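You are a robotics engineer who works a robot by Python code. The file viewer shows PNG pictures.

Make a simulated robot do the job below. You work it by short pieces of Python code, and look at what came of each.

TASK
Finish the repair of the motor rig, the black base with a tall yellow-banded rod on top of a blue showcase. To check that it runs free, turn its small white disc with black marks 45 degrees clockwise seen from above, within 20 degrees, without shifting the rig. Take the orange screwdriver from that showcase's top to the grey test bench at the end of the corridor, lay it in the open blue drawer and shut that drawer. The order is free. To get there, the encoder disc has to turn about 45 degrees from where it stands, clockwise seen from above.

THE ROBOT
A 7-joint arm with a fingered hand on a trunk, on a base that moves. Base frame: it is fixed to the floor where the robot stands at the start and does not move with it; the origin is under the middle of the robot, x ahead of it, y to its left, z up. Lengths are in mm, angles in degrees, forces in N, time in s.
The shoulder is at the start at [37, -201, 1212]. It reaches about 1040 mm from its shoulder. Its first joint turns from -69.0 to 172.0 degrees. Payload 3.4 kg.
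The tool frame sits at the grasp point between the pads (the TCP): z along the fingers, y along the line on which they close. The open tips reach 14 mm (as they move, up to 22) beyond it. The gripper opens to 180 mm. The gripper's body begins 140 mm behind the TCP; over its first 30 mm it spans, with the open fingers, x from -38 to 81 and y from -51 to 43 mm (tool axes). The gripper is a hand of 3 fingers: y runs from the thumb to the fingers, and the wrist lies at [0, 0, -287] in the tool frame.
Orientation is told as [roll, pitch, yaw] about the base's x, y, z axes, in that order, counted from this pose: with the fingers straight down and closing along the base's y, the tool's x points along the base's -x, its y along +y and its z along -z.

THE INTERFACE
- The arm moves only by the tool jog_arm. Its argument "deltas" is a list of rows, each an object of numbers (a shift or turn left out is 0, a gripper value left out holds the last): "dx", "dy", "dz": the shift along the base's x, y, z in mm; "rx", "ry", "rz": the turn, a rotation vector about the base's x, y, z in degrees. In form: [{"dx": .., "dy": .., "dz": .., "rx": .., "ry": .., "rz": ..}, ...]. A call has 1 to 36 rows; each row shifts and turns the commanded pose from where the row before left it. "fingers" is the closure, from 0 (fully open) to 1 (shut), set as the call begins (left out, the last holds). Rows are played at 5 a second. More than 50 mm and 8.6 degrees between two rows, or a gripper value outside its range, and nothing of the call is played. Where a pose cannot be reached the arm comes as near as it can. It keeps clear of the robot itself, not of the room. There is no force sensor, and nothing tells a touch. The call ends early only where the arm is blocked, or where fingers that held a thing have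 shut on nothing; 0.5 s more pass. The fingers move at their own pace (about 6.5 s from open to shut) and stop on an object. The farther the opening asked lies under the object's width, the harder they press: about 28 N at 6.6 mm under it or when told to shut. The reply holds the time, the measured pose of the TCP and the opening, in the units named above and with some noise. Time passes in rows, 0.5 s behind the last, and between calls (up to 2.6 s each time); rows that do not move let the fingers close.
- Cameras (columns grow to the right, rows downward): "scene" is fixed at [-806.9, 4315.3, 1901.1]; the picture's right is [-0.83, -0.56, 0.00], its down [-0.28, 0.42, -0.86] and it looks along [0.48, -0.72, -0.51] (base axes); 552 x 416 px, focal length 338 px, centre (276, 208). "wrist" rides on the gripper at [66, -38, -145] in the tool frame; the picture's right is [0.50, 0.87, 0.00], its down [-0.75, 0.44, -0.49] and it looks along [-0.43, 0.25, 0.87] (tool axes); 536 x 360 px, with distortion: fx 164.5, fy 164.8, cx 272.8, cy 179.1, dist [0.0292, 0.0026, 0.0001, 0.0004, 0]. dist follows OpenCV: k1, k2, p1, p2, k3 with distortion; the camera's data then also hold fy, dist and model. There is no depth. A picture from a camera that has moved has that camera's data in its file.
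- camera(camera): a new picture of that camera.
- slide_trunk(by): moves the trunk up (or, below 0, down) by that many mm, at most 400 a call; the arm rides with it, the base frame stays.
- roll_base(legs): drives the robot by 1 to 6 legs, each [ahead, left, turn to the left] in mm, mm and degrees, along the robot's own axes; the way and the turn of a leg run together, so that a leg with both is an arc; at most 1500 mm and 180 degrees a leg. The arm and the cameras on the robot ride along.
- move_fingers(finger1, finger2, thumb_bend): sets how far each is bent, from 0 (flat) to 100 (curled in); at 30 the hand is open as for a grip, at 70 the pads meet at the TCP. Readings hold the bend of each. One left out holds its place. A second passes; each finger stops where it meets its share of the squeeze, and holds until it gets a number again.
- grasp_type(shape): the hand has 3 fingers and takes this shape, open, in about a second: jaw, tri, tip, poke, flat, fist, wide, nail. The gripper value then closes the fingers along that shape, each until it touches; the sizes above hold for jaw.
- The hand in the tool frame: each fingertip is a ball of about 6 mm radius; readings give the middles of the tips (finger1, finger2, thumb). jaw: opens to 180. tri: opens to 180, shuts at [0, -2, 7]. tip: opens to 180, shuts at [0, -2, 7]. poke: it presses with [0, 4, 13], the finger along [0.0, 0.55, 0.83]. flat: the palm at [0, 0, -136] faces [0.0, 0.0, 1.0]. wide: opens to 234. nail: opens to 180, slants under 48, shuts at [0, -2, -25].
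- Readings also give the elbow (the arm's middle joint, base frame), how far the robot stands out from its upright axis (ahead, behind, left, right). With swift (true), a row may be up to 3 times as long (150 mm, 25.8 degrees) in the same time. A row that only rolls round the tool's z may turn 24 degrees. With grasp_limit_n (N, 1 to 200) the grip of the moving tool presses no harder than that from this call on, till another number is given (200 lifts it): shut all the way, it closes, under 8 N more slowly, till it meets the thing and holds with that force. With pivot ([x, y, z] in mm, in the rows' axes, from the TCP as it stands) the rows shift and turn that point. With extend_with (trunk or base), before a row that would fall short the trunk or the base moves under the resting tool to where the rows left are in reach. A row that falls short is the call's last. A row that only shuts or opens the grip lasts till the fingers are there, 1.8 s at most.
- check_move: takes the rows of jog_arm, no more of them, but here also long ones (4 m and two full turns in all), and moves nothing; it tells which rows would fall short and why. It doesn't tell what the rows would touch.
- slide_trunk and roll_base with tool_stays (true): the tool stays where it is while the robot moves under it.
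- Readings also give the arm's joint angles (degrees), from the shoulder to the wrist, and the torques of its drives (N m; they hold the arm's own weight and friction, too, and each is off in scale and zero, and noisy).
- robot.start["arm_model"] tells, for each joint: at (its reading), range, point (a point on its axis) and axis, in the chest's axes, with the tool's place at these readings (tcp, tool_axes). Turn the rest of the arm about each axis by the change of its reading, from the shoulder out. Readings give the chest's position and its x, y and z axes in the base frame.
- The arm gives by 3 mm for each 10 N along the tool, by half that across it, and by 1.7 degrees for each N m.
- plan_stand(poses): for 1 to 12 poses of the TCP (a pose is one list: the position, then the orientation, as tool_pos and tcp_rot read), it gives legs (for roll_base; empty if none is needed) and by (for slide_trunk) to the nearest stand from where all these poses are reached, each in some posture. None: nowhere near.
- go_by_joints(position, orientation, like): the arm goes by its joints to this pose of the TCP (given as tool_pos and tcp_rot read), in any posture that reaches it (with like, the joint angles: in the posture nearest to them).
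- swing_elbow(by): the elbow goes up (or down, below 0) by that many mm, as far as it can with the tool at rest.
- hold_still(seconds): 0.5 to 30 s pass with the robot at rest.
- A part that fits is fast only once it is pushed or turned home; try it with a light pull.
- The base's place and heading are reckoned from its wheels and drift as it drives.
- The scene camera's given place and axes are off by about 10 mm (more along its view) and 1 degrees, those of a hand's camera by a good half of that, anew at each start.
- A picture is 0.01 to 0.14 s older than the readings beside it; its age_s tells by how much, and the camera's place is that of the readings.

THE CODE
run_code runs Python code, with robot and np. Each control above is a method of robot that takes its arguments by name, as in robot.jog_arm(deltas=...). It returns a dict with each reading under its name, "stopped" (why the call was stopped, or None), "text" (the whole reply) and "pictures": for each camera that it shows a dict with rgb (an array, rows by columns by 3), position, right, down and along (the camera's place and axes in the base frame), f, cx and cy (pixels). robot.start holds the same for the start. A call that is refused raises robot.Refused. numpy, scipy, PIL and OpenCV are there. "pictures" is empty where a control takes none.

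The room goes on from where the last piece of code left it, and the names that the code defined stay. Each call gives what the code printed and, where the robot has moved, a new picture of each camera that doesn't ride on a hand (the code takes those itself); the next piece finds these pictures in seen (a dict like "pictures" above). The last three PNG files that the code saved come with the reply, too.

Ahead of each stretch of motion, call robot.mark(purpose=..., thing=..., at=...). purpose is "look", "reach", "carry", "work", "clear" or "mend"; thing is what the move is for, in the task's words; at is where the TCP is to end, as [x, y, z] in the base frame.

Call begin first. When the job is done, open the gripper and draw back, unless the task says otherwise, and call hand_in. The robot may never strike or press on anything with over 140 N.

Request:
begin()

```text
The code runs in /workdir/runs/start0.
time_s: 0.0
tool_pos: [238.6, -332.5, 1409.6]
tcp_rot: [0.1, -0.2, 0.0]
finger_gap: 179.9
shape: jaw
bend: [30.0, 30.0, 30.0]
fingertips: [[82.3, 47.8, 6.8], [-82.8, 48.0, 6.6], [0.2, -96.6, 6.1]]
joint angles: [27.4, 147.2, 5.2, 91.9, -30.4, 115.0, 95.8]
joint torques: [1.21, 9.86, 4.21, -6.52, 0.68, -0.07, 0.05]
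elbow: [-67.1, -406.3, 1522.7]
trunk travel left (down, up): [-319.0, 224.0]
robot x, y, heading: [2.1, -2.4, -0.2]
stands out: [331.0, 259.0, 239.0, 487.0]
chest position: [17.8, -5.6, 1211.7]
chest axes: [[0.9983, 0.0003, -0.0577], [0.0, 1.0, 0.0047], [0.0577, -0.0047, 0.9983]]
at 0 s; pictures: scene
```

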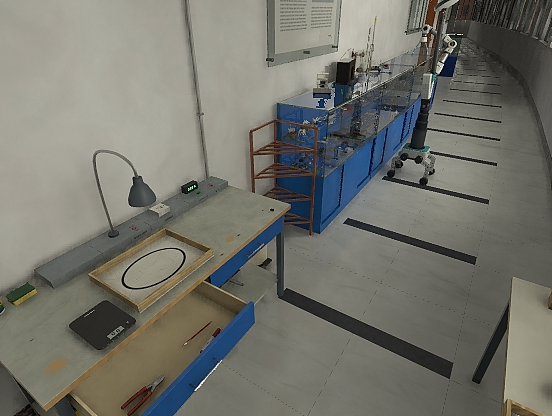

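```python
from PIL import Image
import json
print({k:v for k,v in robot.start.items() if k not in('pictures','text')})
def save(p,name,s=2,crop=None):
    im=Image.fromarray(np.asarray(p['rgb']).astype('uint8'))
    if crop: im=im.crop(crop)
    im=im.resize((int(im.width*s),int(im.height*s)),Image.LANCZOS); im.save(name)
r=robot.camera(camera='wrist'); w0=r['pictures']['wrist']
print({k:v for k,v in w0.items() if k!='rgb'})
save(w0,'w0.png',2.5)
r=robot.camera(camera='scene'); s0=r['pictures']['scene']
print({k:v for k,v in s0.items() if k!='rgb'})
save(s0,'s0.png',2.5)
save(s0,'s0c.png',5,(260,0,500,200))
```

```text
{'stopped': None, 'time_s': 0.0, 'tool_pos': [238.6, -332.5, 1409.6], 'tcp_rot': [0.1, -0.2, 0.0], 'finger_gap': 179.9, 'shape': 'jaw', 'bend': [30.0, 30.0, 30.0], 'fingertips': [[82.3, 47.8, 6.8], [-82.8, 48.0, 6.6], [0.2, -96.6, 6.1]], 'joint angles': [27.4, 147.2, 5.2, 91.9, -30.4, 115.0, 95.8], 'joint torques': [1.21, 9.86, 4.21, -6.52, 0.68, -0.07, 0.05], 'elbow': [-67.1, -406.3, 1522.7], 'trunk travel left (down, up)': [-319.0, 224.0], 'robot x, y, heading': [2.1, -2.4, -0.2], 'stands out': [331.0, 259.0, 239.0, 487.0], 'chest position': [17.8, -5.6, 1211.7], 'chest axes': [[0.9983, 0.0003, -0.0577], [0.0, 1.0, 0.0047], [0.0577, -0.0047, 0.9983]], 'arm_model': {'at': [27.37, 147.21, 5.17, 91.86, -30.42, 115.0, 95.84], 'range': [[-66.0, 170.0], [-23.0, 147.0], [-147.0, 147.0], [2.0, 144.0], [-164.0, 164.0], [-115.0, 115.0], [-172.0, 172.0]], 'point': [[19.0, -120.4, 1.1], [19.0, -195.3, 1.4], [-25.7, -257.4, 87.9], [-102.3, -399.8, 305.7], [-14.6, -406.1, 384.5], [189.8, -317.1, 498.8], [193.2, -317.5, 443.9]], 'axis': [[-0.0003, -1.0, 0.0047], [-0.8877, -0.0019, -0.4604], [-0.3872, -0.5379, 0.7488], [-0.3281, 0.8394, 0.4333], [0.8738, 0.0953, 0.4769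], [-0.1011, 0.9948, -0.0136], [0.0619, -0.0073, -0.9981]], 'slides': [False, False, False, False, False, False, False], 'tcp': [207.5, -319.2, 212.1], 'tool_axes': [[-0.9981, 0.0, -0.0619], [0.0004, 1.0, -0.0073], [0.0619, -0.0073, -0.9981]]}}
{'position': array([ 173.5, -370.4, 1554.5]), 'right': array([-5.011e-01,  8.653e-01,  2.000e-04]), 'down': array([0.7517, 0.4352, 0.4956]), 'along': array([ 0.4287,  0.2485, -0.8686]), 'f': 164.5, 'cx': 272.8, 'cy': 179.1, 'fy': 164.8, 'dist': array([0.0292, 0.0026, 0.0001, 0.0004, 0.    ]), 'model': 'radial', 'age_s': 0.102}
{'position': array([-806.9, 4315.3, 1901.1]), 'right': array([-0.8301, -0.5576,  0.    ]), 'down': array([-0.2817,  0.4194, -0.863 ]), 'along': array([ 0.4812, -0.7164, -0.5052]), 'f': 337.7, 'cx': 276.0, 'cy': 208.0, 'age_s': 0.086}
at 0 s; pictures: w0.png, s0.png, s0c.png
```

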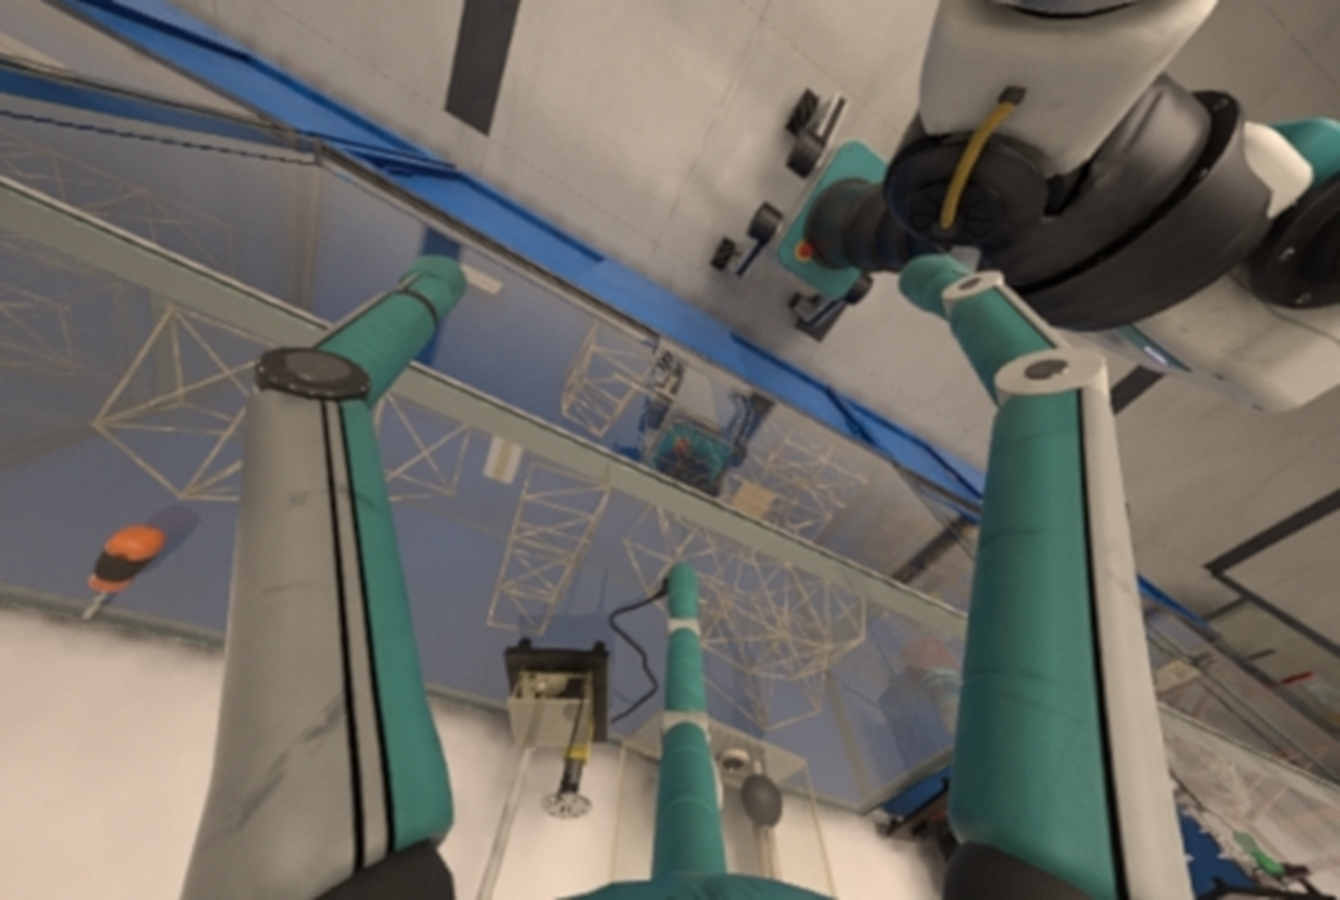

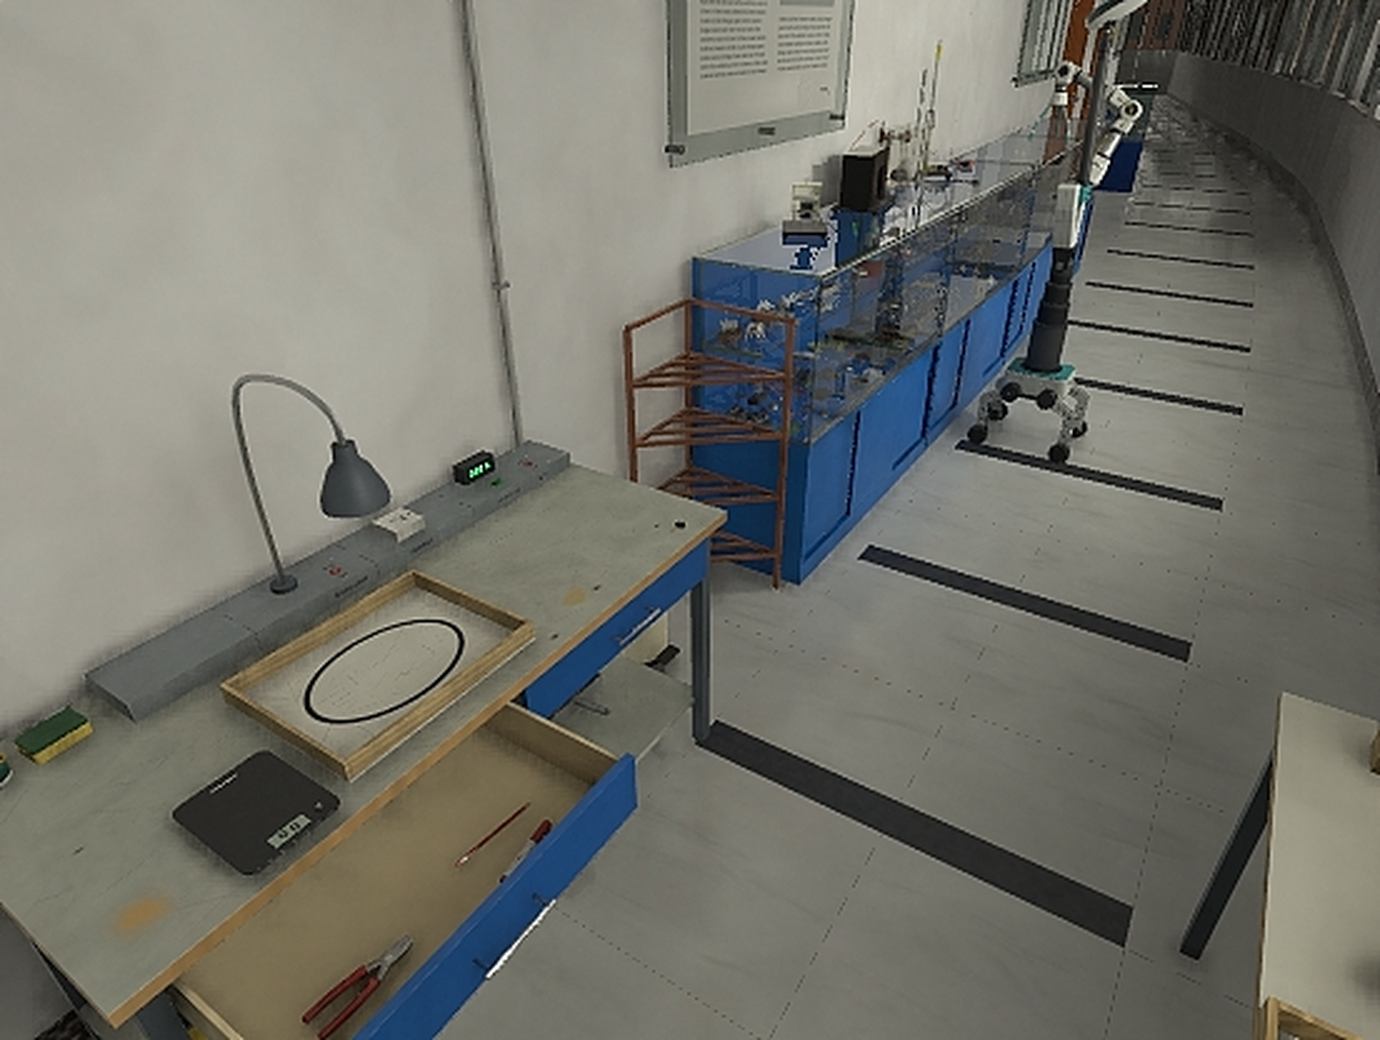

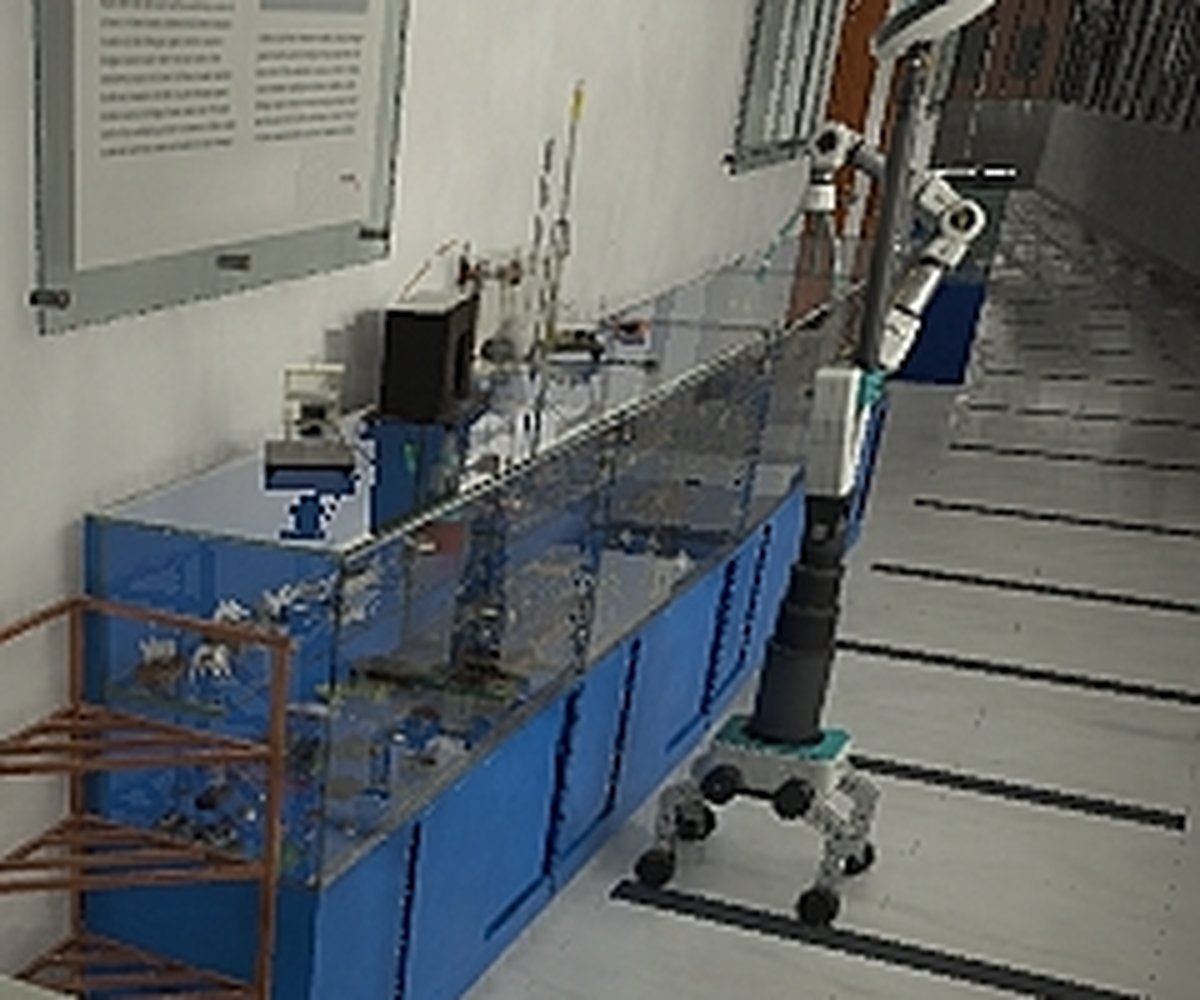

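```python
import cv2
def ray(p,u,v):
    if 'dist' in p:
        K=np.array([[p['f'],0,p['cx']],[0,p['fy'],p['cy']],[0,0,1.]])
        xy=cv2.undistortPointsIter(np.array([[[u,v]]],float),K,np.array(p['dist'],float),None,None,(3,100,1e-9))[0,0]
    else: xy=((u-p['cx'])/p['f'],(v-p['cy'])/p['f'])
    d=np.array(p['right'])*xy[0]+np.array(p['down'])*xy[1]+np.array(p['along'])
    return np.array(p['position'],float),d/np.linalg.norm(d)
def onz(p,u,v,z):
    o,d=ray(p,u,v); return o+d*(z-o[2])/d[2]
def proj(p,X):
    X=np.atleast_2d(np.array(X,float))-np.array(p['position'])
    c=np.stack([X@p['right'],X@p['down'],X@p['along']],1)
    if 'dist' in p:
        K=np.array([[p['f'],0,p['cx']],[0,p['fy'],p['cy']],[0,0,1.]])
        return cv2.projectPoints(c,np.zeros(3),np.zeros(3),K,np.array(p['dist'],float))[0][:,0]
    return c[:,:2]/c[:,2:]*p['f']+[p['cx'],p['cy']]
def tri(obs):
    A=np.zeros((3,3));b=np.zeros(3);R=[ray(*o) for o in obs]
    for o,d in R:
        M=np.eye(3)-np.outer(d,d);A+=M;b+=M@o
    X=np.linalg.solve(A,b)
    return X,[round(float(np.linalg.norm(np.cross(X-o,d))),1) for o,d in R]
def avg(cam,n=6):
    ps=[robot.camera(camera=cam)['pictures'][cam] for i in range(n)]
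    p=dict(ps[-1]); p['rgb']=np.mean([q['rgb'] for q in ps],0).round().astype('uint8')
    for k in('position','right','down','along'): p[k]=np.mean([q[k] for q in ps],0)
    return p
from PIL import ImageDraw
def zoom(p,name,box,s=8,step=10,pts=None,gain=1):
    a=np.clip(np.asarray(p['rgb']).astype(float)*gain,0,255).astype('uint8')
    im=Image.fromarray(a).crop(box); im=im.resize((im.width*s,im.height*s),Image.BICUBIC)
    d=ImageDraw.Draw(im)
    for u in range((box[0]//step+1)*step,box[2],step):
        x=(u-box[0]+.5)*s; d.line([(x,0),(x,8)],fill=(255,255,0)); d.text((x+2,8),str(u),fill=(255,255,0))
    for v in range((box[1]//step+1)*step,box[3],step):
        y=(v-box[1]+.5)*s; d.line([(0,y),(8,y)],fill=(255,255,0)); d.text((10,y-5),str(v),fill=(255,255,0))
    if pts is not None:
        for u,v in pts:
            x=(u-box[0]+.5)*s;y=(v-box[1]+.5)*s; d.ellipse([x-2,y-2,x+2,y+2],fill=(255,0,0))
    im.save(name)
np.set_printoptions(precision=1,suppress=True)
w0=avg('wrist');s0=avg('scene')
zoom(w0,'a.png',(180,235,330,360),8)
zoom(s0,'b.png',(330,5,410,95),12)
zoom(w0,'c.png',(10,180,110,270),10)
print(robot.camera(camera='scene').get('time_s'))
```

```text
None
at 0 s; pictures: a.png, b.png, c.png
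```

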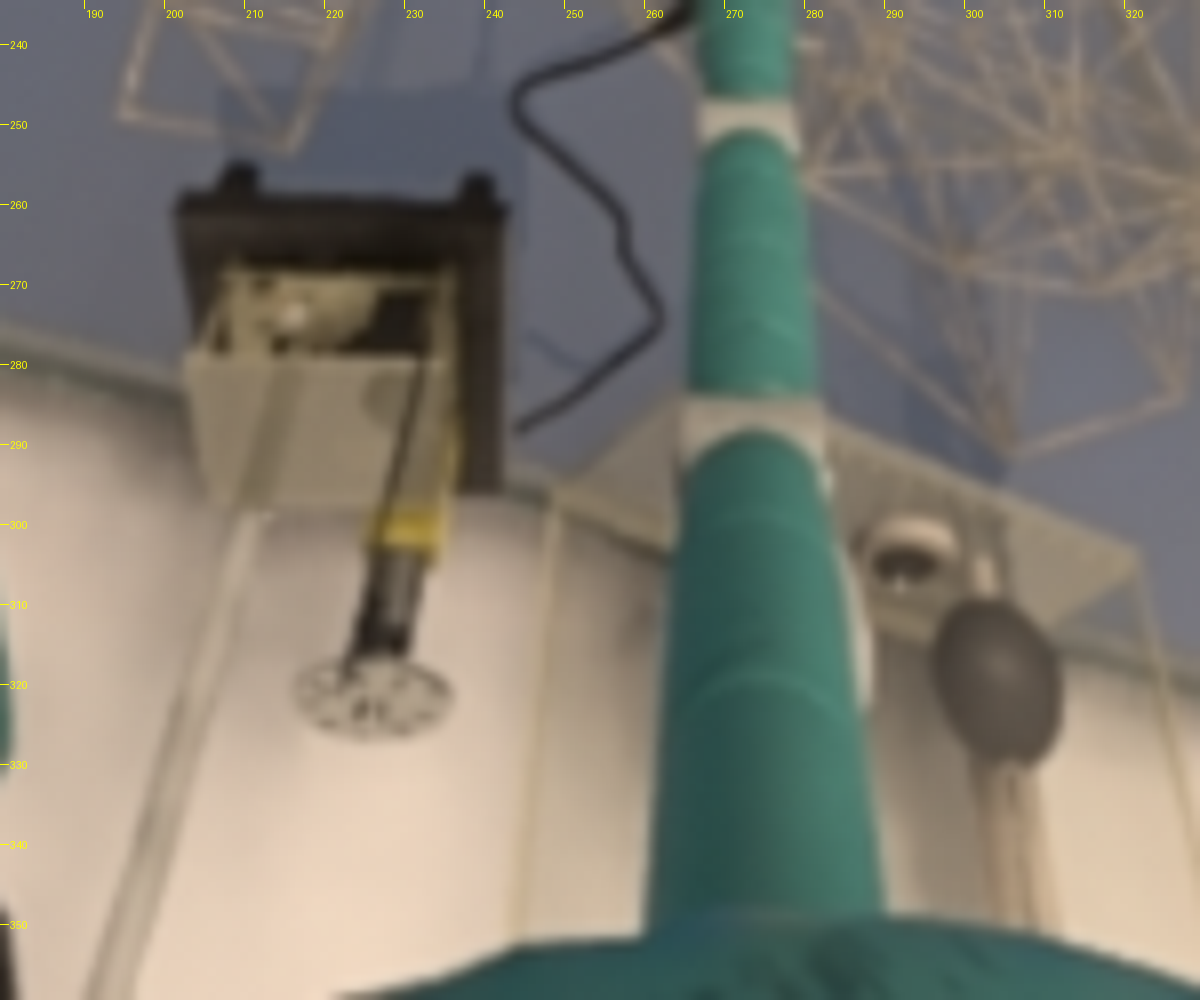

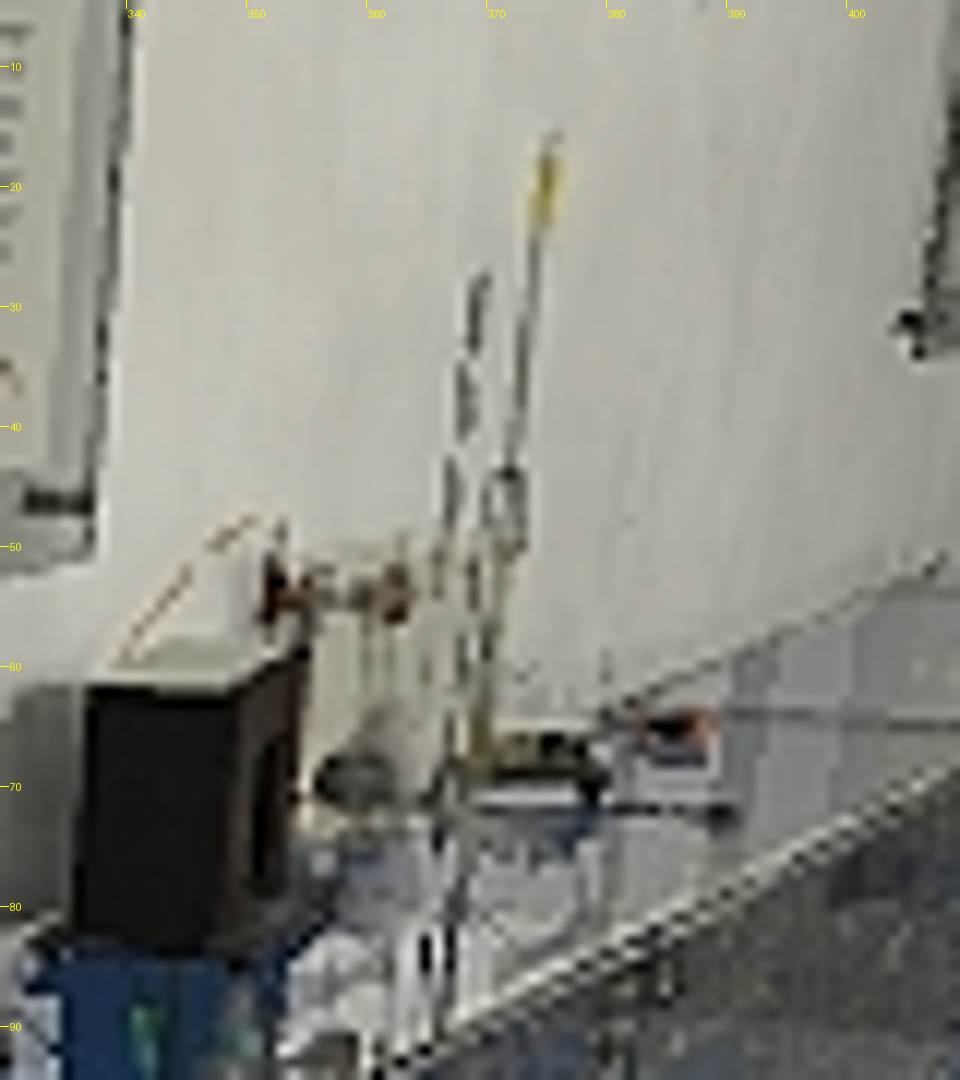

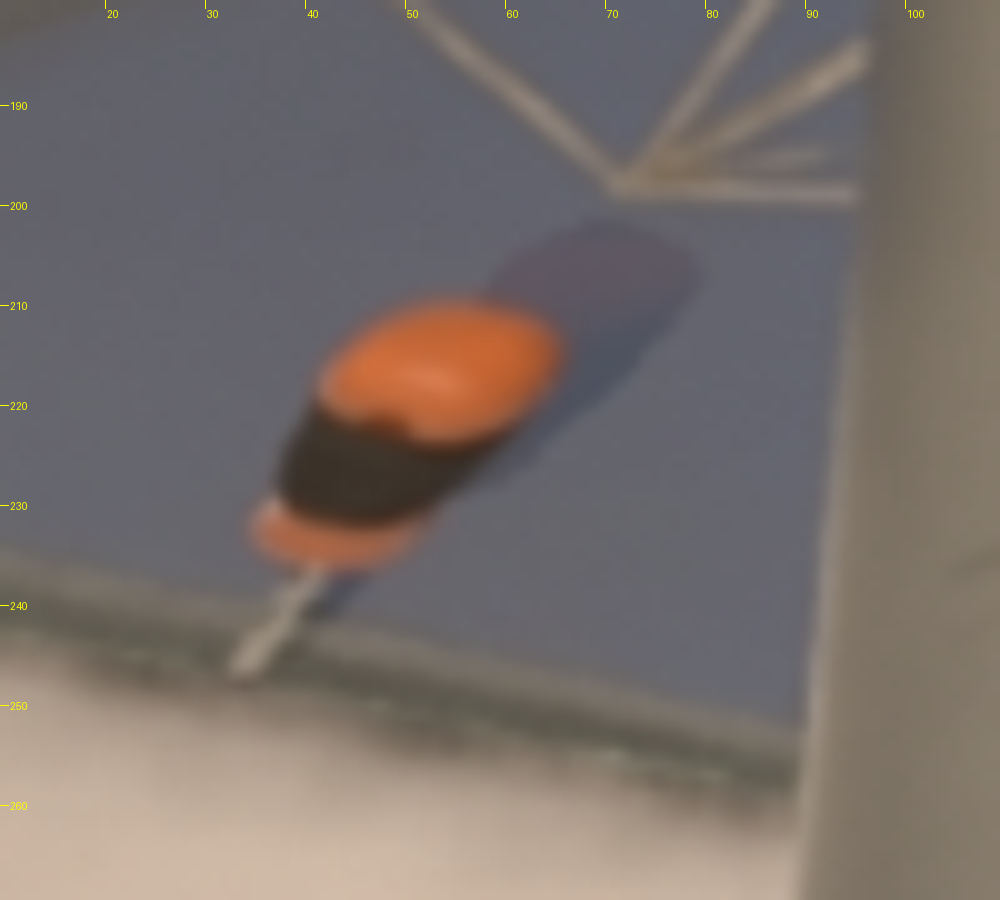

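```python
print('disc',tri([(w0,226,321.5),(s0,372,43.5)]))
print('sd',tri([(w0,48,223),(s0,386,65)]))
print('rig foot',tri([(w0,239,257),(s0,379,71)]))
print('cable end',tri([(w0,267,233),(s0,390,72.5)]))
print('tcp in scene',proj(s0,[[238.6,-332.5,1409.6],[238.6,-332.5,1409.6+287],[0,0,0],[-67.1, -406.3, 1522.7],[18,-5,1212]]))
for z in (1100,1150,1200):
    print(z,'sd',onz(w0,54,215,z+15),onz(w0,34,246,z+10),'front edge',onz(w0,0,72,z),onz(w0,386,246,z),'back',onz(w0,10,242,z),onz(w0,330,320,z))
    print('   rig',[onz(w0,u,v,z+25) for u,v in[(202,261),(242.5,262),(242,296)]])
def virt(p,name,along,down0,f=600,size=(1200,900),gain=1):
    a=np.array(along,float);a/=np.linalg.norm(a)
    r=np.cross(down0,a);r=r/np.linalg.norm(r);d=np.cross(a,r)
    uu,vv=np.meshgrid(np.arange(size[0]),np.arange(size[1]))
    D=a+((uu.ravel()-size[0]/2)/f)[:,None]*r+((vv.ravel()-size[1]/2)/f)[:,None]*d
    c=np.stack([D@p['right'],D@p['down'],D@p['along']],1)
    x=c[:,0]/c[:,2];y=c[:,1]/c[:,2]
    if 'dist' in p:
        k1,k2,p1,p2,k3=p['dist'];r2=x*x+y*y;k=1+k1*r2+k2*r2*r2
        x,y=x*k+2*p1*x*y+p2*(r2+2*x*x),y*k+p1*(r2+2*y*y)+2*p2*x*y
    mx=(x*p['f']+p['cx']);my=(y*p.get('fy',p['f'])+p['cy']);mx[c[:,2]<=0.05]=-99
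    im=cv2.remap(np.asarray(p['rgb']),mx.reshape(uu.shape).astype('f4'),my.reshape(uu.shape).astype('f4'),cv2.INTER_CUBIC)
    im=np.clip(im.astype(float)*gain,0,255).astype('uint8')
    if name: Image.fromarray(im).save(name)
    return dict(rgb=im,position=p['position'],right=r,down=d,along=a,f=f,cx=size[0]/2,cy=size[1]/2)
v0=virt(w0,'a.png',[1,.3,-.6],[0,0,-1],550)
zoom(s0,'b.png',(370,0,480,200),6,pts=proj(s0,[[238.6,-332.5,1409.6],[238.6,-332.5,1409.6+287],[0,0,0],[-67.1, -406.3, 1522.7],[18,-5,1212],[238.6+83,-332.5+48,1403],[238.6-83,-332.5+48,1403]]))
```

```text
disc (array([ 754.4, -195.4, 1448.5]), [104.8, 104.8])
sd (array([ 726.4, -699. , 1241.1]), [10.1, 10.1])
rig foot (array([ 654.9, -221.5, 1224.3]), [13.4, 13.4])
cable end (array([ 507.7, -198.9, 1225.9]), [9.2, 9.2])
tcp in scene [[418.6  57.4]
 [423.9  30.6]
 [408.1 177.8]
 [449.5  48. ]
 [427.6  80.5]]
1100 sd [ 871.2 -802.9 1115. ] [1085.4 -869.  1110. ] front edge [ 463.4 -886.9 1100. ] [ 437.5  310.6 1100. ] back [1113.7 -945.6 1100. ] [1057.   531.9 1100. ]
   rig [array([ 867.5, -305.8, 1125. ]), array([ 792.3, -157.9, 1125. ]), array([1033.1,  -47.7, 1125. ])]
1150 sd [ 791.8 -753.7 1165. ] [ 982.8 -812.9 1160. ] front edge [ 431.5 -830.1 1150. ] [ 408.5  235.7 1150. ] back [1010.3 -882.3 1150. ] [ 959.8  432.6 1150. ]
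   rig [array([ 786.7, -313.3, 1175. ]), array([ 720.2, -182.7, 1175. ]), array([ 933. ,  -85.2, 1175. ])]
1200 sd [ 712.4 -704.5 1215. ] [ 880.3 -756.8 1210. ] front edge [ 399.6 -773.3 1200. ] [ 379.4  160.7 1200. ] back [ 906.9 -819.  1200. ] [ 862.6  333.4 1200. ]
   rig [array([ 706. , -320.8, 1225. ]), array([ 648.2, -207.4, 1225. ]), array([ 833. , -122.8, 1225. ])]
at 0 s; pictures: a.png, b.png
```

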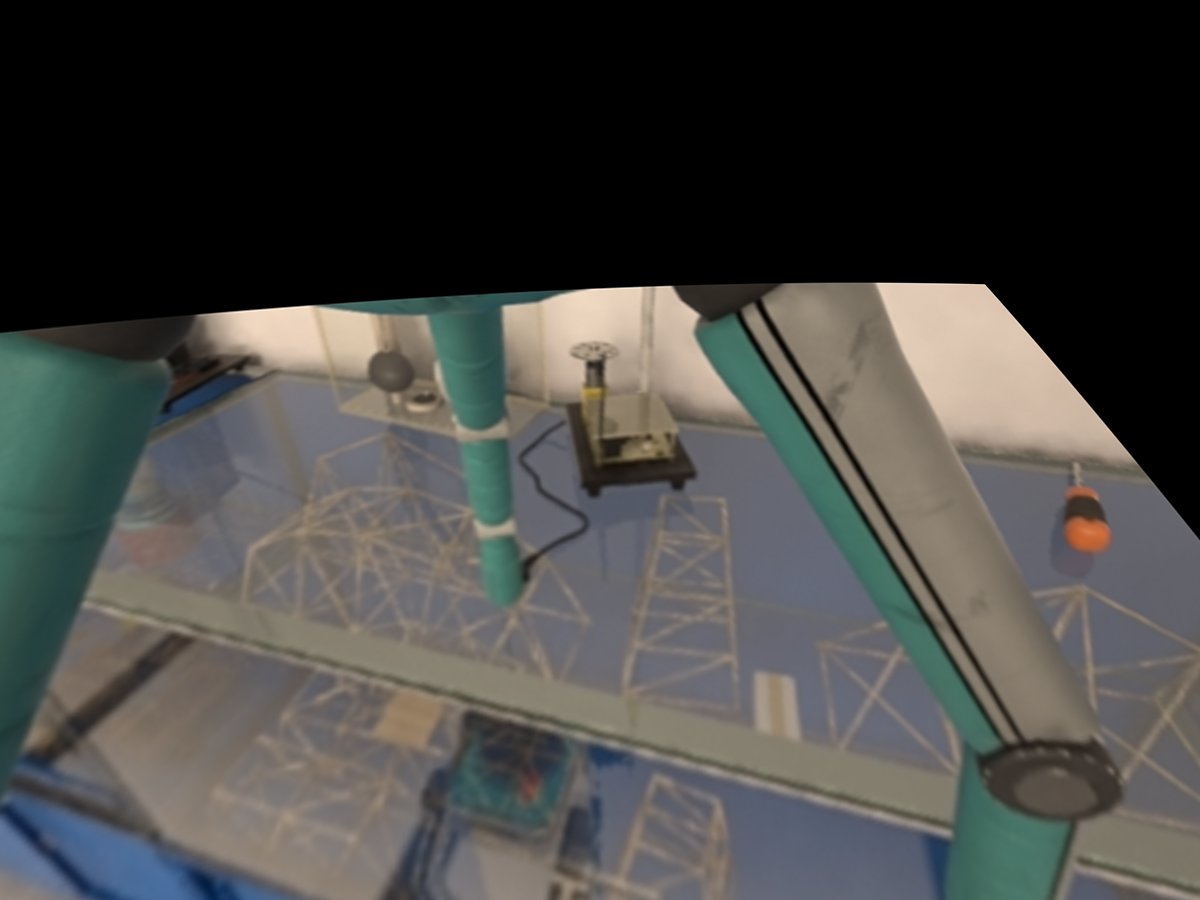

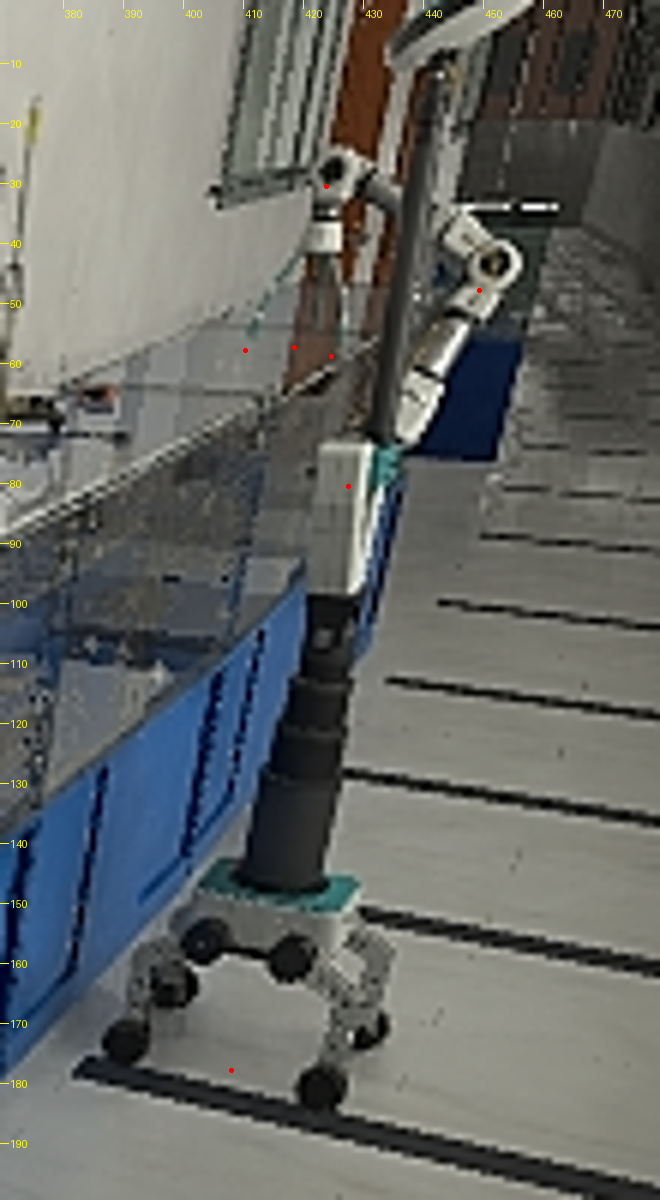

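```python
o,d=ray(w0,226,321.5)
P=[o+d*(x-o[0])/d[0] for x in range(600,860,30)]
for p in P: print(p,proj(s0,p)[0]+[1.5,-3.5], 'dia',20/164.5*((p-o)@w0['along'])/1.025)
zoom(s0,'b.png',(345,25,400,85),16,pts=proj(s0,P)+[1.5,-3.5])
for poses in ([[690,-205,1375,0,0,20],[690,-205,1375,0,0,-25]],[[760,-185,1350,0,0,20],[760,-185,1350,0,0,-25]],[[740,-715,1220,0,0,-15]],[[690,-205,1375,0,0,20],[690,-205,1375,0,0,-25],[740,-715,1220,0,0,-15]]):
    print(robot.plan_stand(poses=poses))
print(robot.check_move(deltas=[dict(dx=250,dy=80,dz=40),dict(dx=200,dy=40),dict(dz=-70)])['text'])
```

```text
[ 600.  -237.3 1394.6] [387.9  54.1] dia 42.08879248320017
[ 630.  -228.  1383.3] [385.1  55. ] dia 45.049317159626895
[ 660.  -218.6 1372.1] [382.3  55.8] dia 48.009841836053646
[ 690.  -209.3 1360.8] [379.6  56.7] dia 50.970366512480375
[ 720.  -199.9 1349.6] [376.9  57.6] dia 53.93089118890711
[ 750.  -190.5 1338.3] [374.2  58.5] dia 56.89141586533386
[ 780.  -181.2 1327. ] [371.5  59.3] dia 59.85194054176059
[ 810.  -171.8 1315.8] [368.8  60.2] dia 62.81246521818735
[ 840.  -162.5 1304.5] [366.2  61.1] dia 65.77298989461408
{'stopped': None, 'text': 'legs: [[75.0, 0.0, 0.0], [0.0, 0.0, 15.0]]\nby: 200.0', 'legs': [[75.0, 0.0, 0.0], [0.0, 0.0, 15.0]], 'by': 200.0, 'pictures': {}}
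{'stopped': None, 'text': 'legs: [[75.0, 0.0, 0.0], [0.0, 0.0, 60.0]]\nby: 100.0', 'legs': [[75.0, 0.0, 0.0], [0.0, 0.0, 60.0]], 'by': 100.0, 'pictures': {}}
{'stopped': None, 'text': 'legs: [[75.0, -375.0, 0.0], [0.0, 0.0, 30.0]]\nby: 100.0', 'legs': [[75.0, -375.0, 0.0], [0.0, 0.0, 30.0]], 'by': 100.0, 'pictures': {}}
{'stopped': None, 'text': 'legs: [[75.0, -225.0, 0.0], [0.0, 0.0, 30.0]]\nby: 200.0', 'legs': [[75.0, -225.0, 0.0], [0.0, 0.0, 30.0]], 'by': 200.0, 'pictures': {}}
would fall short: row 1, 2, 3 (row 1: joint 2, 6 at its end (1 is at the shoulder); short by 111.0 mm and 1.0 degrees; the last pose is in reach with the trunk moved by 100.0 mm; with extend_with the robot looks for a place from which the rows are in reach)
fingertips at the last pose, as now bent (base frame): [[604.0, -163.0, 1372.0], [770.0, -163.0, 1373.0], [687.0, -307.0, 1372.0]]
at 0 s; pictures: scene, b.png
```

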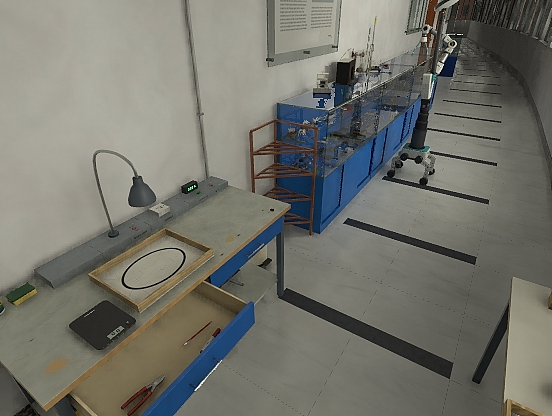

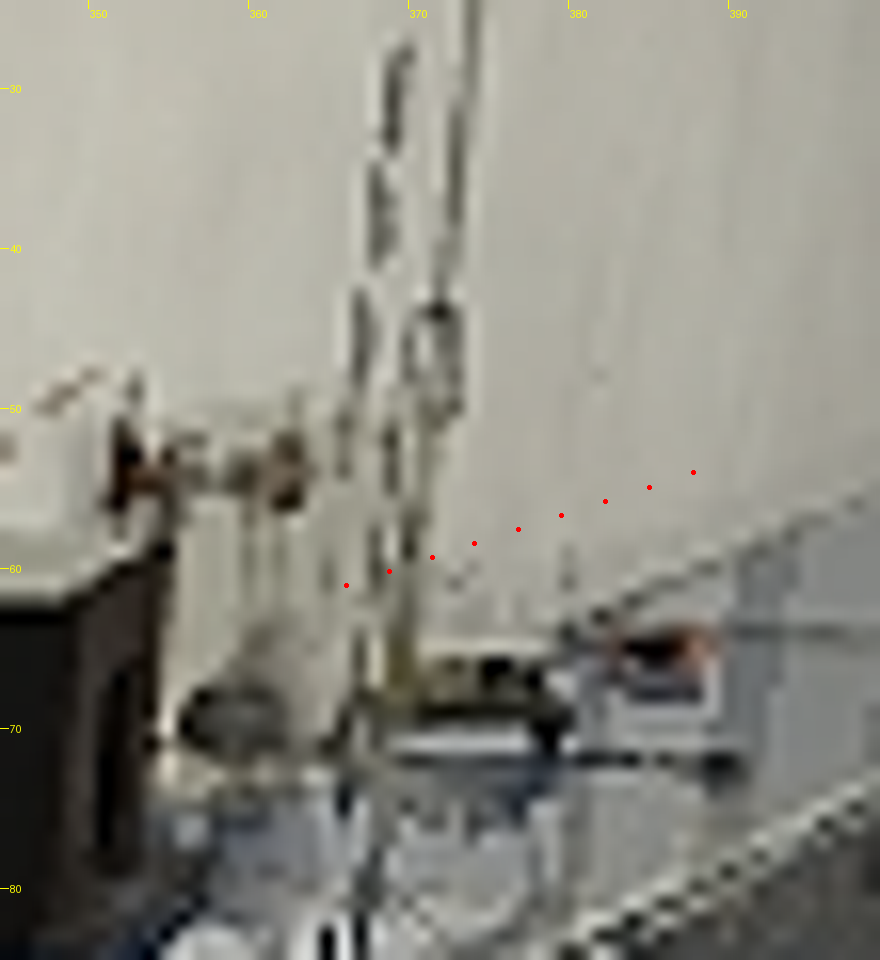

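```python
def st(r,keys=('stopped','time_s','tool_pos','tcp_rot','finger_gap','bend','fingertips','joint angles','joint torques','elbow','robot x, y, heading','chest position','trunk travel left (down, up)','stands out')):
    global last
    if 'tool_pos' in r: last=r
    for k in keys:
        if k in r: print(k,':',r[k])
robot.mark(purpose='reach',thing='white disc of the motor rig',at=[239,-332,1590])
r=robot.slide_trunk(by=180); st(r)
w1=avg('wrist')
save(w1,'w1.png',2.5)
zoom(w1,'a.png',(180,190,330,360),7)
```

```text
stopped : None
time_s : 2.6
tool_pos : [238.1, -332.4, 1587.3]
tcp_rot : [0.1, -0.1, 0.0]
finger_gap : 179.9
bend : [30.0, 30.0, 30.0]
fingertips : [[82.3, 47.8, 6.8], [-82.8, 48.0, 6.6], [0.2, -96.6, 6.1]]
joint angles : [21.7, 147.3, 5.9, 90.8, -30.5, 113.9, 95.8]
joint torques : [2.29, 9.19, 4.31, -6.6, 0.71, -0.1, 0.03]
elbow : [-71.7, -405.4, 1706.8]
robot x, y, heading : [2.1, -2.4, -0.2]
chest position : [0.8, -6.8, 1391.8]
trunk travel left (down, up) : [-499.0, 44.0]
stands out : [331.0, 259.0, 239.0, 487.0]
at 3 s; pictures: scene, w1.png, a.png
```

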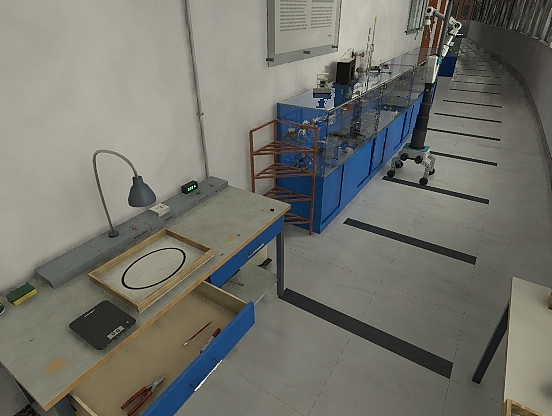

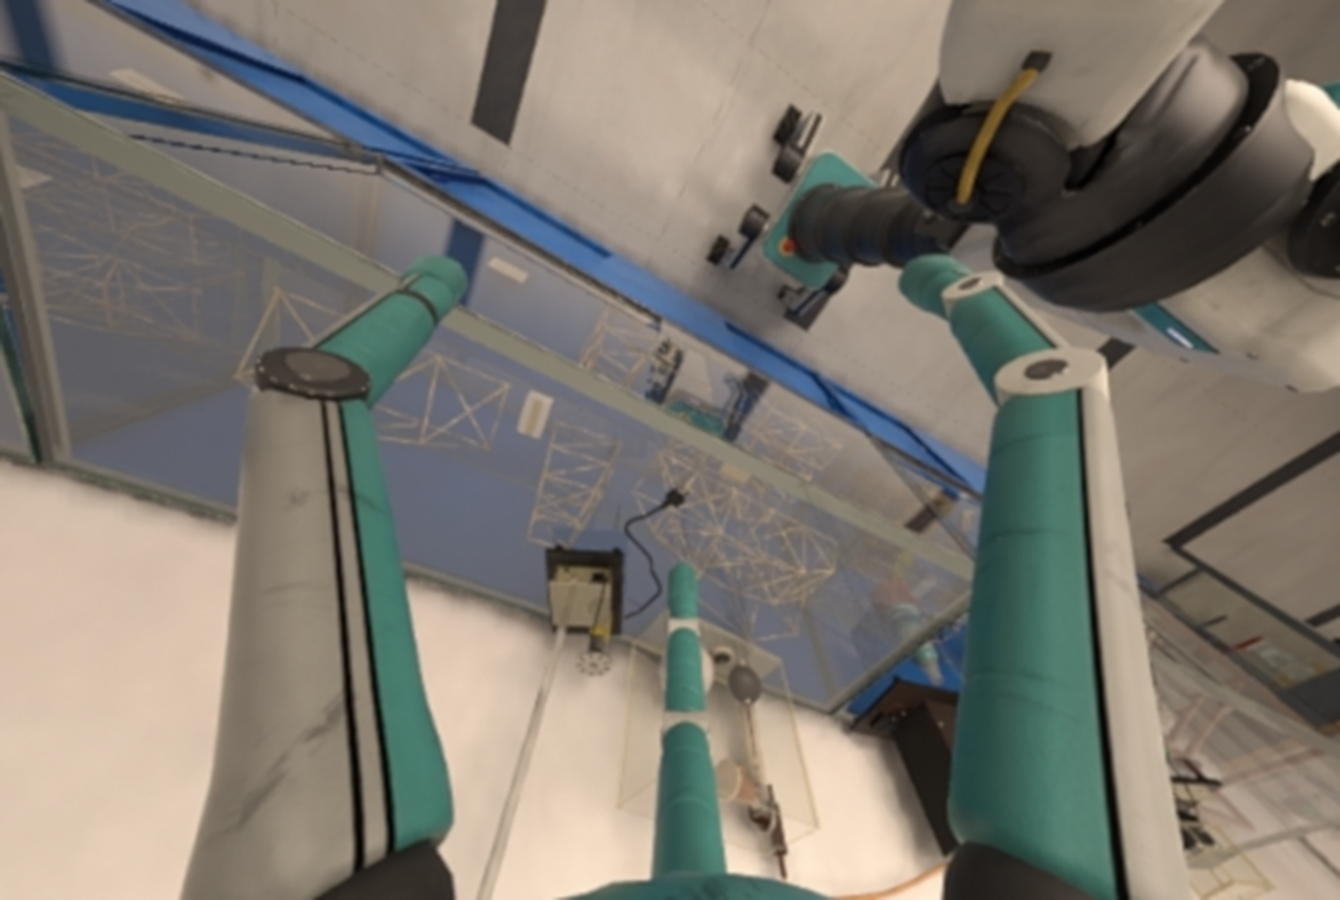

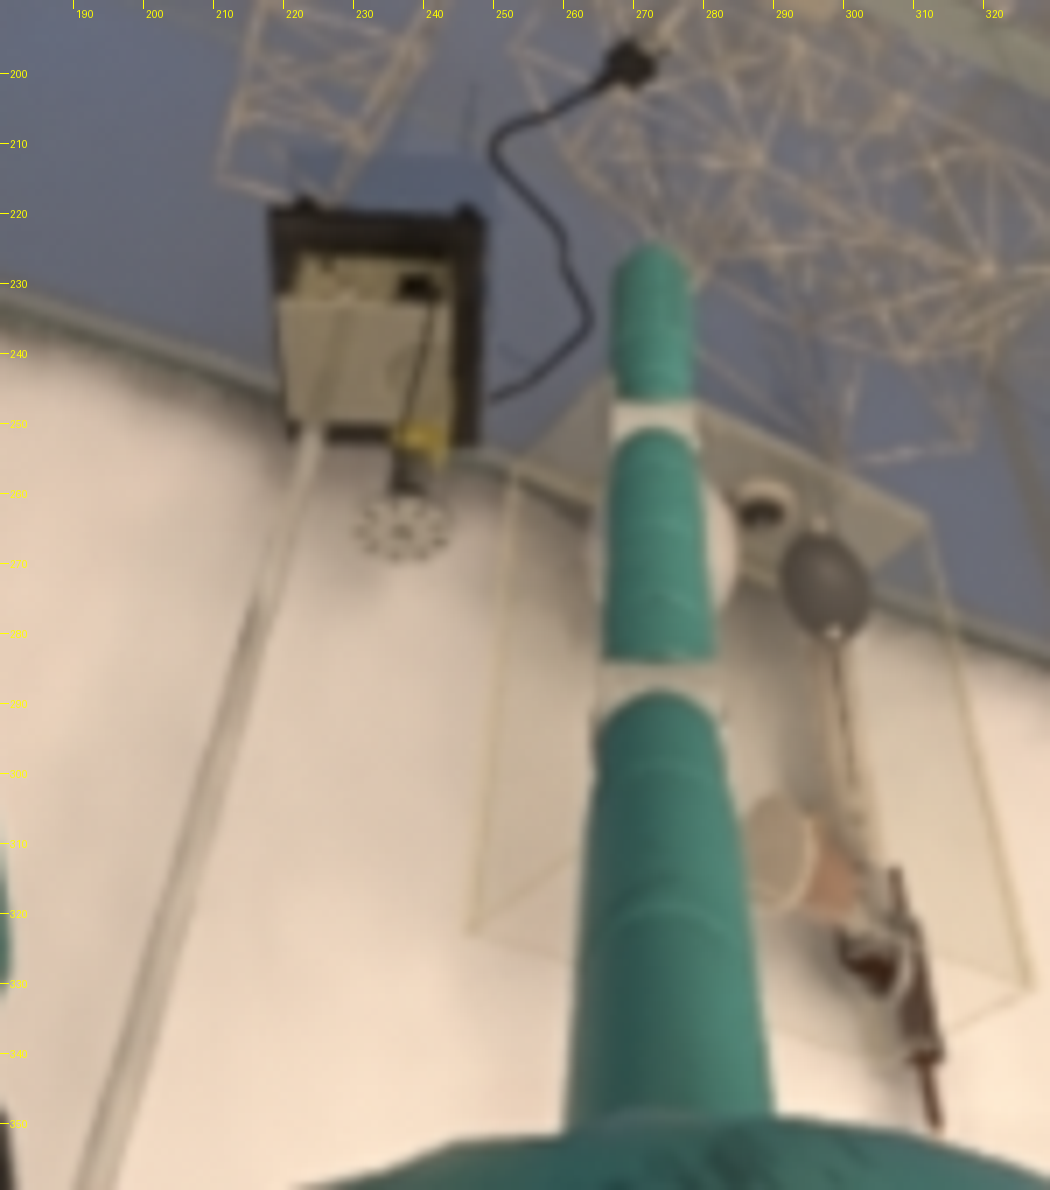

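```python
for n,a,b in [('disc',(226,321.5),(237.2,265)),('footL',(239,256.5),(246,219.5)),('footR',(209.5,255.5),(223,218.5)),('cable1',(243.8,247.5),(249.8,211)),('cable2',(261.8,274.5),(263.8,235.5)),('plate FR',(202.7,279),(219.2,232)),('plate BR',(205.5,298),(221,249.5)),('base BL',(242,296),(248.2,253)),('base FL',(242.8,261),(249,221.5)),('base FR',(201.5,260),(218,220)),('yellow',(230,301),(239,252)),('case1',(248,296),(253,257.5)),('case2',(322,304),(312,263.5)),('ball',(304,319.5),(297.5,273))]:
    print(n,tri([(w0,*a),(w1,*b)]))
for p,uv in [(w0,(210,300)),(w0,(193,359)),(w0,(215,280)),(w1,(224.5,251)),(w1,(193,359))]:
    o,d=ray(p,*uv); print([o+d*(x-o[0])/d[0] for x in (680,720,760,800)])
s1=avg('scene')
for uv in [(375,16),(374.5,20),(372,44),(370,62),(369.5,27),(366,55),(380,60)]:
    o,d=ray(s0,uv[0]-1.5,uv[1]+3.5); print(uv,[o+d*(y-o[1])/d[1] for y in (-280,-240,-150,100)])
zoom(w1,'a.png',(210,210,260,280),14)
```

```text
disc (array([ 789.6, -178.1, 1323.4]), [0.1, 0.1])
footL (array([ 674.1, -214.6, 1192.3]), [0.3, 0.3])
footR (array([ 719.1, -303.7, 1191.8]), [0.4, 0.4])
cable1 (array([ 618.6, -222.3, 1197.1]), [0.7, 0.7])
cable2 (array([ 714.7, -103.6, 1200.2]), [0.3, 0.3])
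plate FR (array([ 712.7, -299.3, 1270.4]), [0.9, 0.9])
plate BR (array([ 800.9, -257.2, 1274.5]), [0.3, 0.3])
base BL (array([ 822. , -127. , 1230.5]), [0.0, 0.0])
base FL (array([ 655.1, -205.4, 1216.8]), [0.8, 0.8])
base FR (array([ 706.1, -323. , 1222.4]), [0.4, 0.4])
yellow (array([ 773.2, -185.1, 1278.2]), [1.3, 1.3])
case1 (array([ 903. ,  -68.2, 1183.5]), [1.3, 1.3])
case2 (array([ 765.7,  208.9, 1202.6]), [1.7, 1.7])
ball (array([ 799.7,  131.3, 1257.8]), [0.3, 0.3])
[array([ 680. , -266.5, 1330.2]), array([ 720. , -258.3, 1312.5]), array([ 760. , -250. , 1294.8]), array([ 800. , -241.8, 1277.1])]
[array([ 680. , -265.2, 1432.2]), array([ 720. , -256.9, 1422.5]), array([ 760. , -248.5, 1412.9]), array([ 800. , -240.2, 1403.2])]
[array([ 680. , -269.1, 1281.3]), array([ 720. , -261.1, 1259.7]), array([ 760. , -253.1, 1238.1]), array([ 800. , -245. , 1216.5])]
[array([ 680. , -265.6, 1363.7]), array([ 720. , -257.5, 1334.6]), array([ 760. , -249.3, 1305.5]), array([ 800. , -241.2, 1276.4])]
[array([ 680. , -264.3, 1609.7]), array([ 720. , -256.1, 1600. ]), array([ 760. , -247.8, 1590.3]), array([ 800. , -239.6, 1580.7])]
(375, 16) [array([ 841.8, -280. , 1804. ]), array([ 827.4, -240. , 1804.9]), array([ 795.1, -150. , 1806.8]), array([ 705.4,  100. , 1812. ])]
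(374.5, 20) [array([ 841.7, -280. , 1761. ]), array([ 827.3, -240. , 1762.2]), array([ 795., -150., 1765.]), array([ 705.3,  100. , 1772.6])]
(372, 44) [array([ 834.4, -280. , 1493.6]), array([ 820.1, -240. , 1497.2]), array([ 787.9, -150. , 1505.1]), array([ 698.6,  100. , 1527.3])]
(370, 62) [array([ 830.3, -280. , 1281.6]), array([ 816. , -240. , 1286.9]), array([ 783.9, -150. , 1299.1]), array([ 694.9,  100. , 1332.8])]
(369.5, 27) [array([ 894.6, -280. , 1683.3]), array([ 879.7, -240. , 1685.2]), array([ 846.4, -150. , 1689.5]), array([ 753.9,  100. , 1701.3])]
(366, 55) [array([ 895.7, -280. , 1361.2]), array([ 880.9, -240. , 1365.9]), array([ 847.5, -150. , 1376.5]), array([ 754.9,  100. , 1405.9])]
(380, 60) [array([ 702.2, -280. , 1314.7]), array([ 689.1, -240. , 1319.8]), array([ 659.5, -150. , 1331.2]), array([ 577.4,  100. , 1363.1])]
at 3 s; pictures: a.png
```

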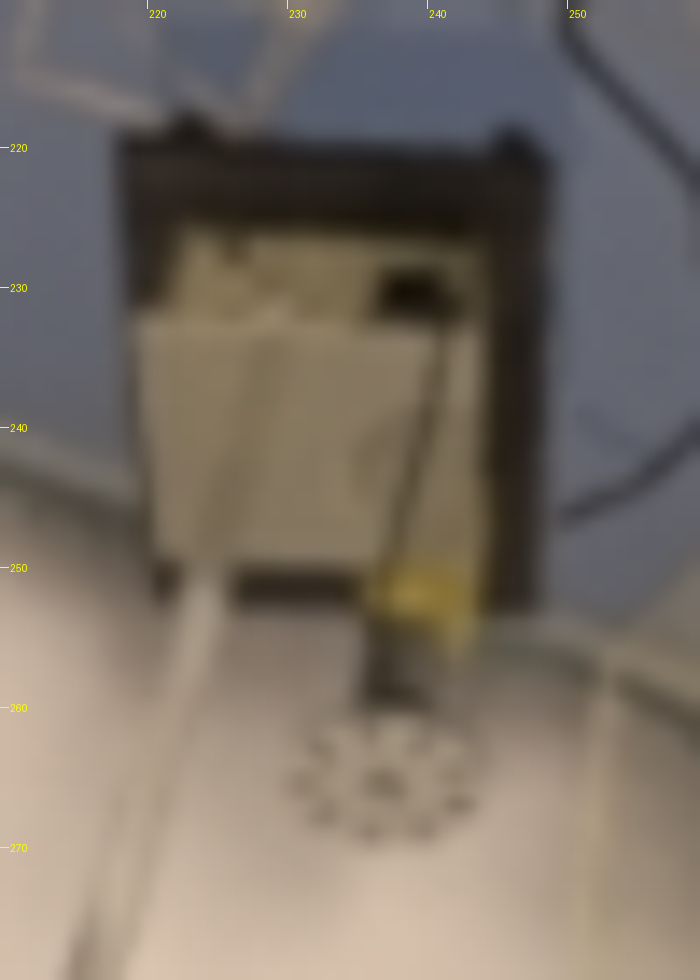

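```python
from scipy.spatial.transform import Rotation as Rot
from scipy.optimize import least_squares
R0=np.diag([-1.,1,-1])
def rpy2R(a): return Rot.from_euler('xyz',a,degrees=True).as_matrix()@R0
def R2rpy(R): return Rot.from_matrix(R@R0.T).as_euler('xyz',degrees=True)
print('plinth',[onz(w0,u/2.5,v/2.5,0) for u,v in[(160,0),(600,255),(980,470)]],[onz(w1,u/2.5,v/2.5,0) for u,v in[(160,0),(600,245),(980,460)]])
print('top front',[onz(w0,u/2.5,v/2.5,1190) for u,v in[(0,178),(600,450),(965,615)]],[onz(w1,u/2.5,v/2.5,1190) for u,v in[(0,70),(600,375),(970,565)]])
print('top back',[onz(w0,u/2.5,v/2.5,1190) for u,v in[(0,600),(480,710),(860,815)]],[onz(w1,u/2.5,v/2.5,1190) for u,v in[(50,465),(480,597),(830,715)]])
print('floor', [(n,onz(s0,u/2.5-1.5,v/2.5+3.5,0)) for n,u,v in [('leg',702,742),('showcase corner',798,584),('showcase mid',960,418),('shelf',778,588),('tableleg',1190,957)]])
for z in (750,800,850,900):
    print(z,[onz(s0,u/2.5-1.5,v/2.5+3.5,z) for u,v in [(726,514),(113,1020),(1283,693),(1262,1030)]])
zoom(s0,'a.png',(40,230,300,416),5,gain=1.4)
zoom(s0,'b.png',(180,160,340,320),7,gain=1.4)
```

```text
plinth [array([  471.6, -1739.2,     0. ]), array([ 426.5, -547.2,    0. ]), array([ 379.1, 1269.6,    0. ])] [array([  502.6, -1894.9,     0. ]), array([ 423.1, -580.4,    0. ]), array([ 364.2, 1411.7,    0. ])]
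top front [array([ 404.5, -784.4, 1190. ]), array([ 397.7, -337.4, 1190. ]), array([ 385.2,  175.7, 1190. ])] [array([ 408.2, -966.6, 1190. ]), array([ 397.5, -369.5, 1190. ]), array([ 392.3,  348. , 1190. ])]
top back [array([ 928.1, -852.1, 1190. ]), array([ 916.6, -303.2, 1190. ]), array([ 894. ,  449.4, 1190. ])] [array([ 923.5, -993.7, 1190. ]), array([ 911.4, -382.7, 1190. ]), array([ 891.2,  446.6, 1190. ])]
floor [('leg', array([ 209.2, 2757.6,    0. ])), ('showcase corner', array([ 355.7, 1858. ,    0. ])), ('showcase mid', array([355.1, -38. ,   0. ])), ('shelf', array([ 407.2, 1924.8,    0. ])), ('tableleg', array([-1114.5,  2687.5,     0. ]))]
750 [array([ 209.5, 2646.8,  750. ]), array([ 183.9, 4225.4,  750. ]), array([-1071.5,  2623.9,   750. ]), array([-1085.5,  3388.2,   750. ])]
800 [array([ 165.4, 2719.3,  800. ]), array([ 140.8, 4229.3,  800. ]), array([-1060. ,  2697.4,   800. ]), array([-1073.4,  3428.4,   800. ])]
850 [array([ 121.2, 2791.8,  850. ]), array([  97.8, 4233.2,  850. ]), array([-1048.5,  2770.9,   850. ]), array([-1061.3,  3468.7,   850. ])]
900 [array([  77.1, 2864.3,  900. ]), array([  54.8, 4237.1,  900. ]), array([-1037. ,  2844.3,   900. ]), array([-1049.2,  3509. ,   900. ])]
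at 3 s; pictures: a.png, b.png
```

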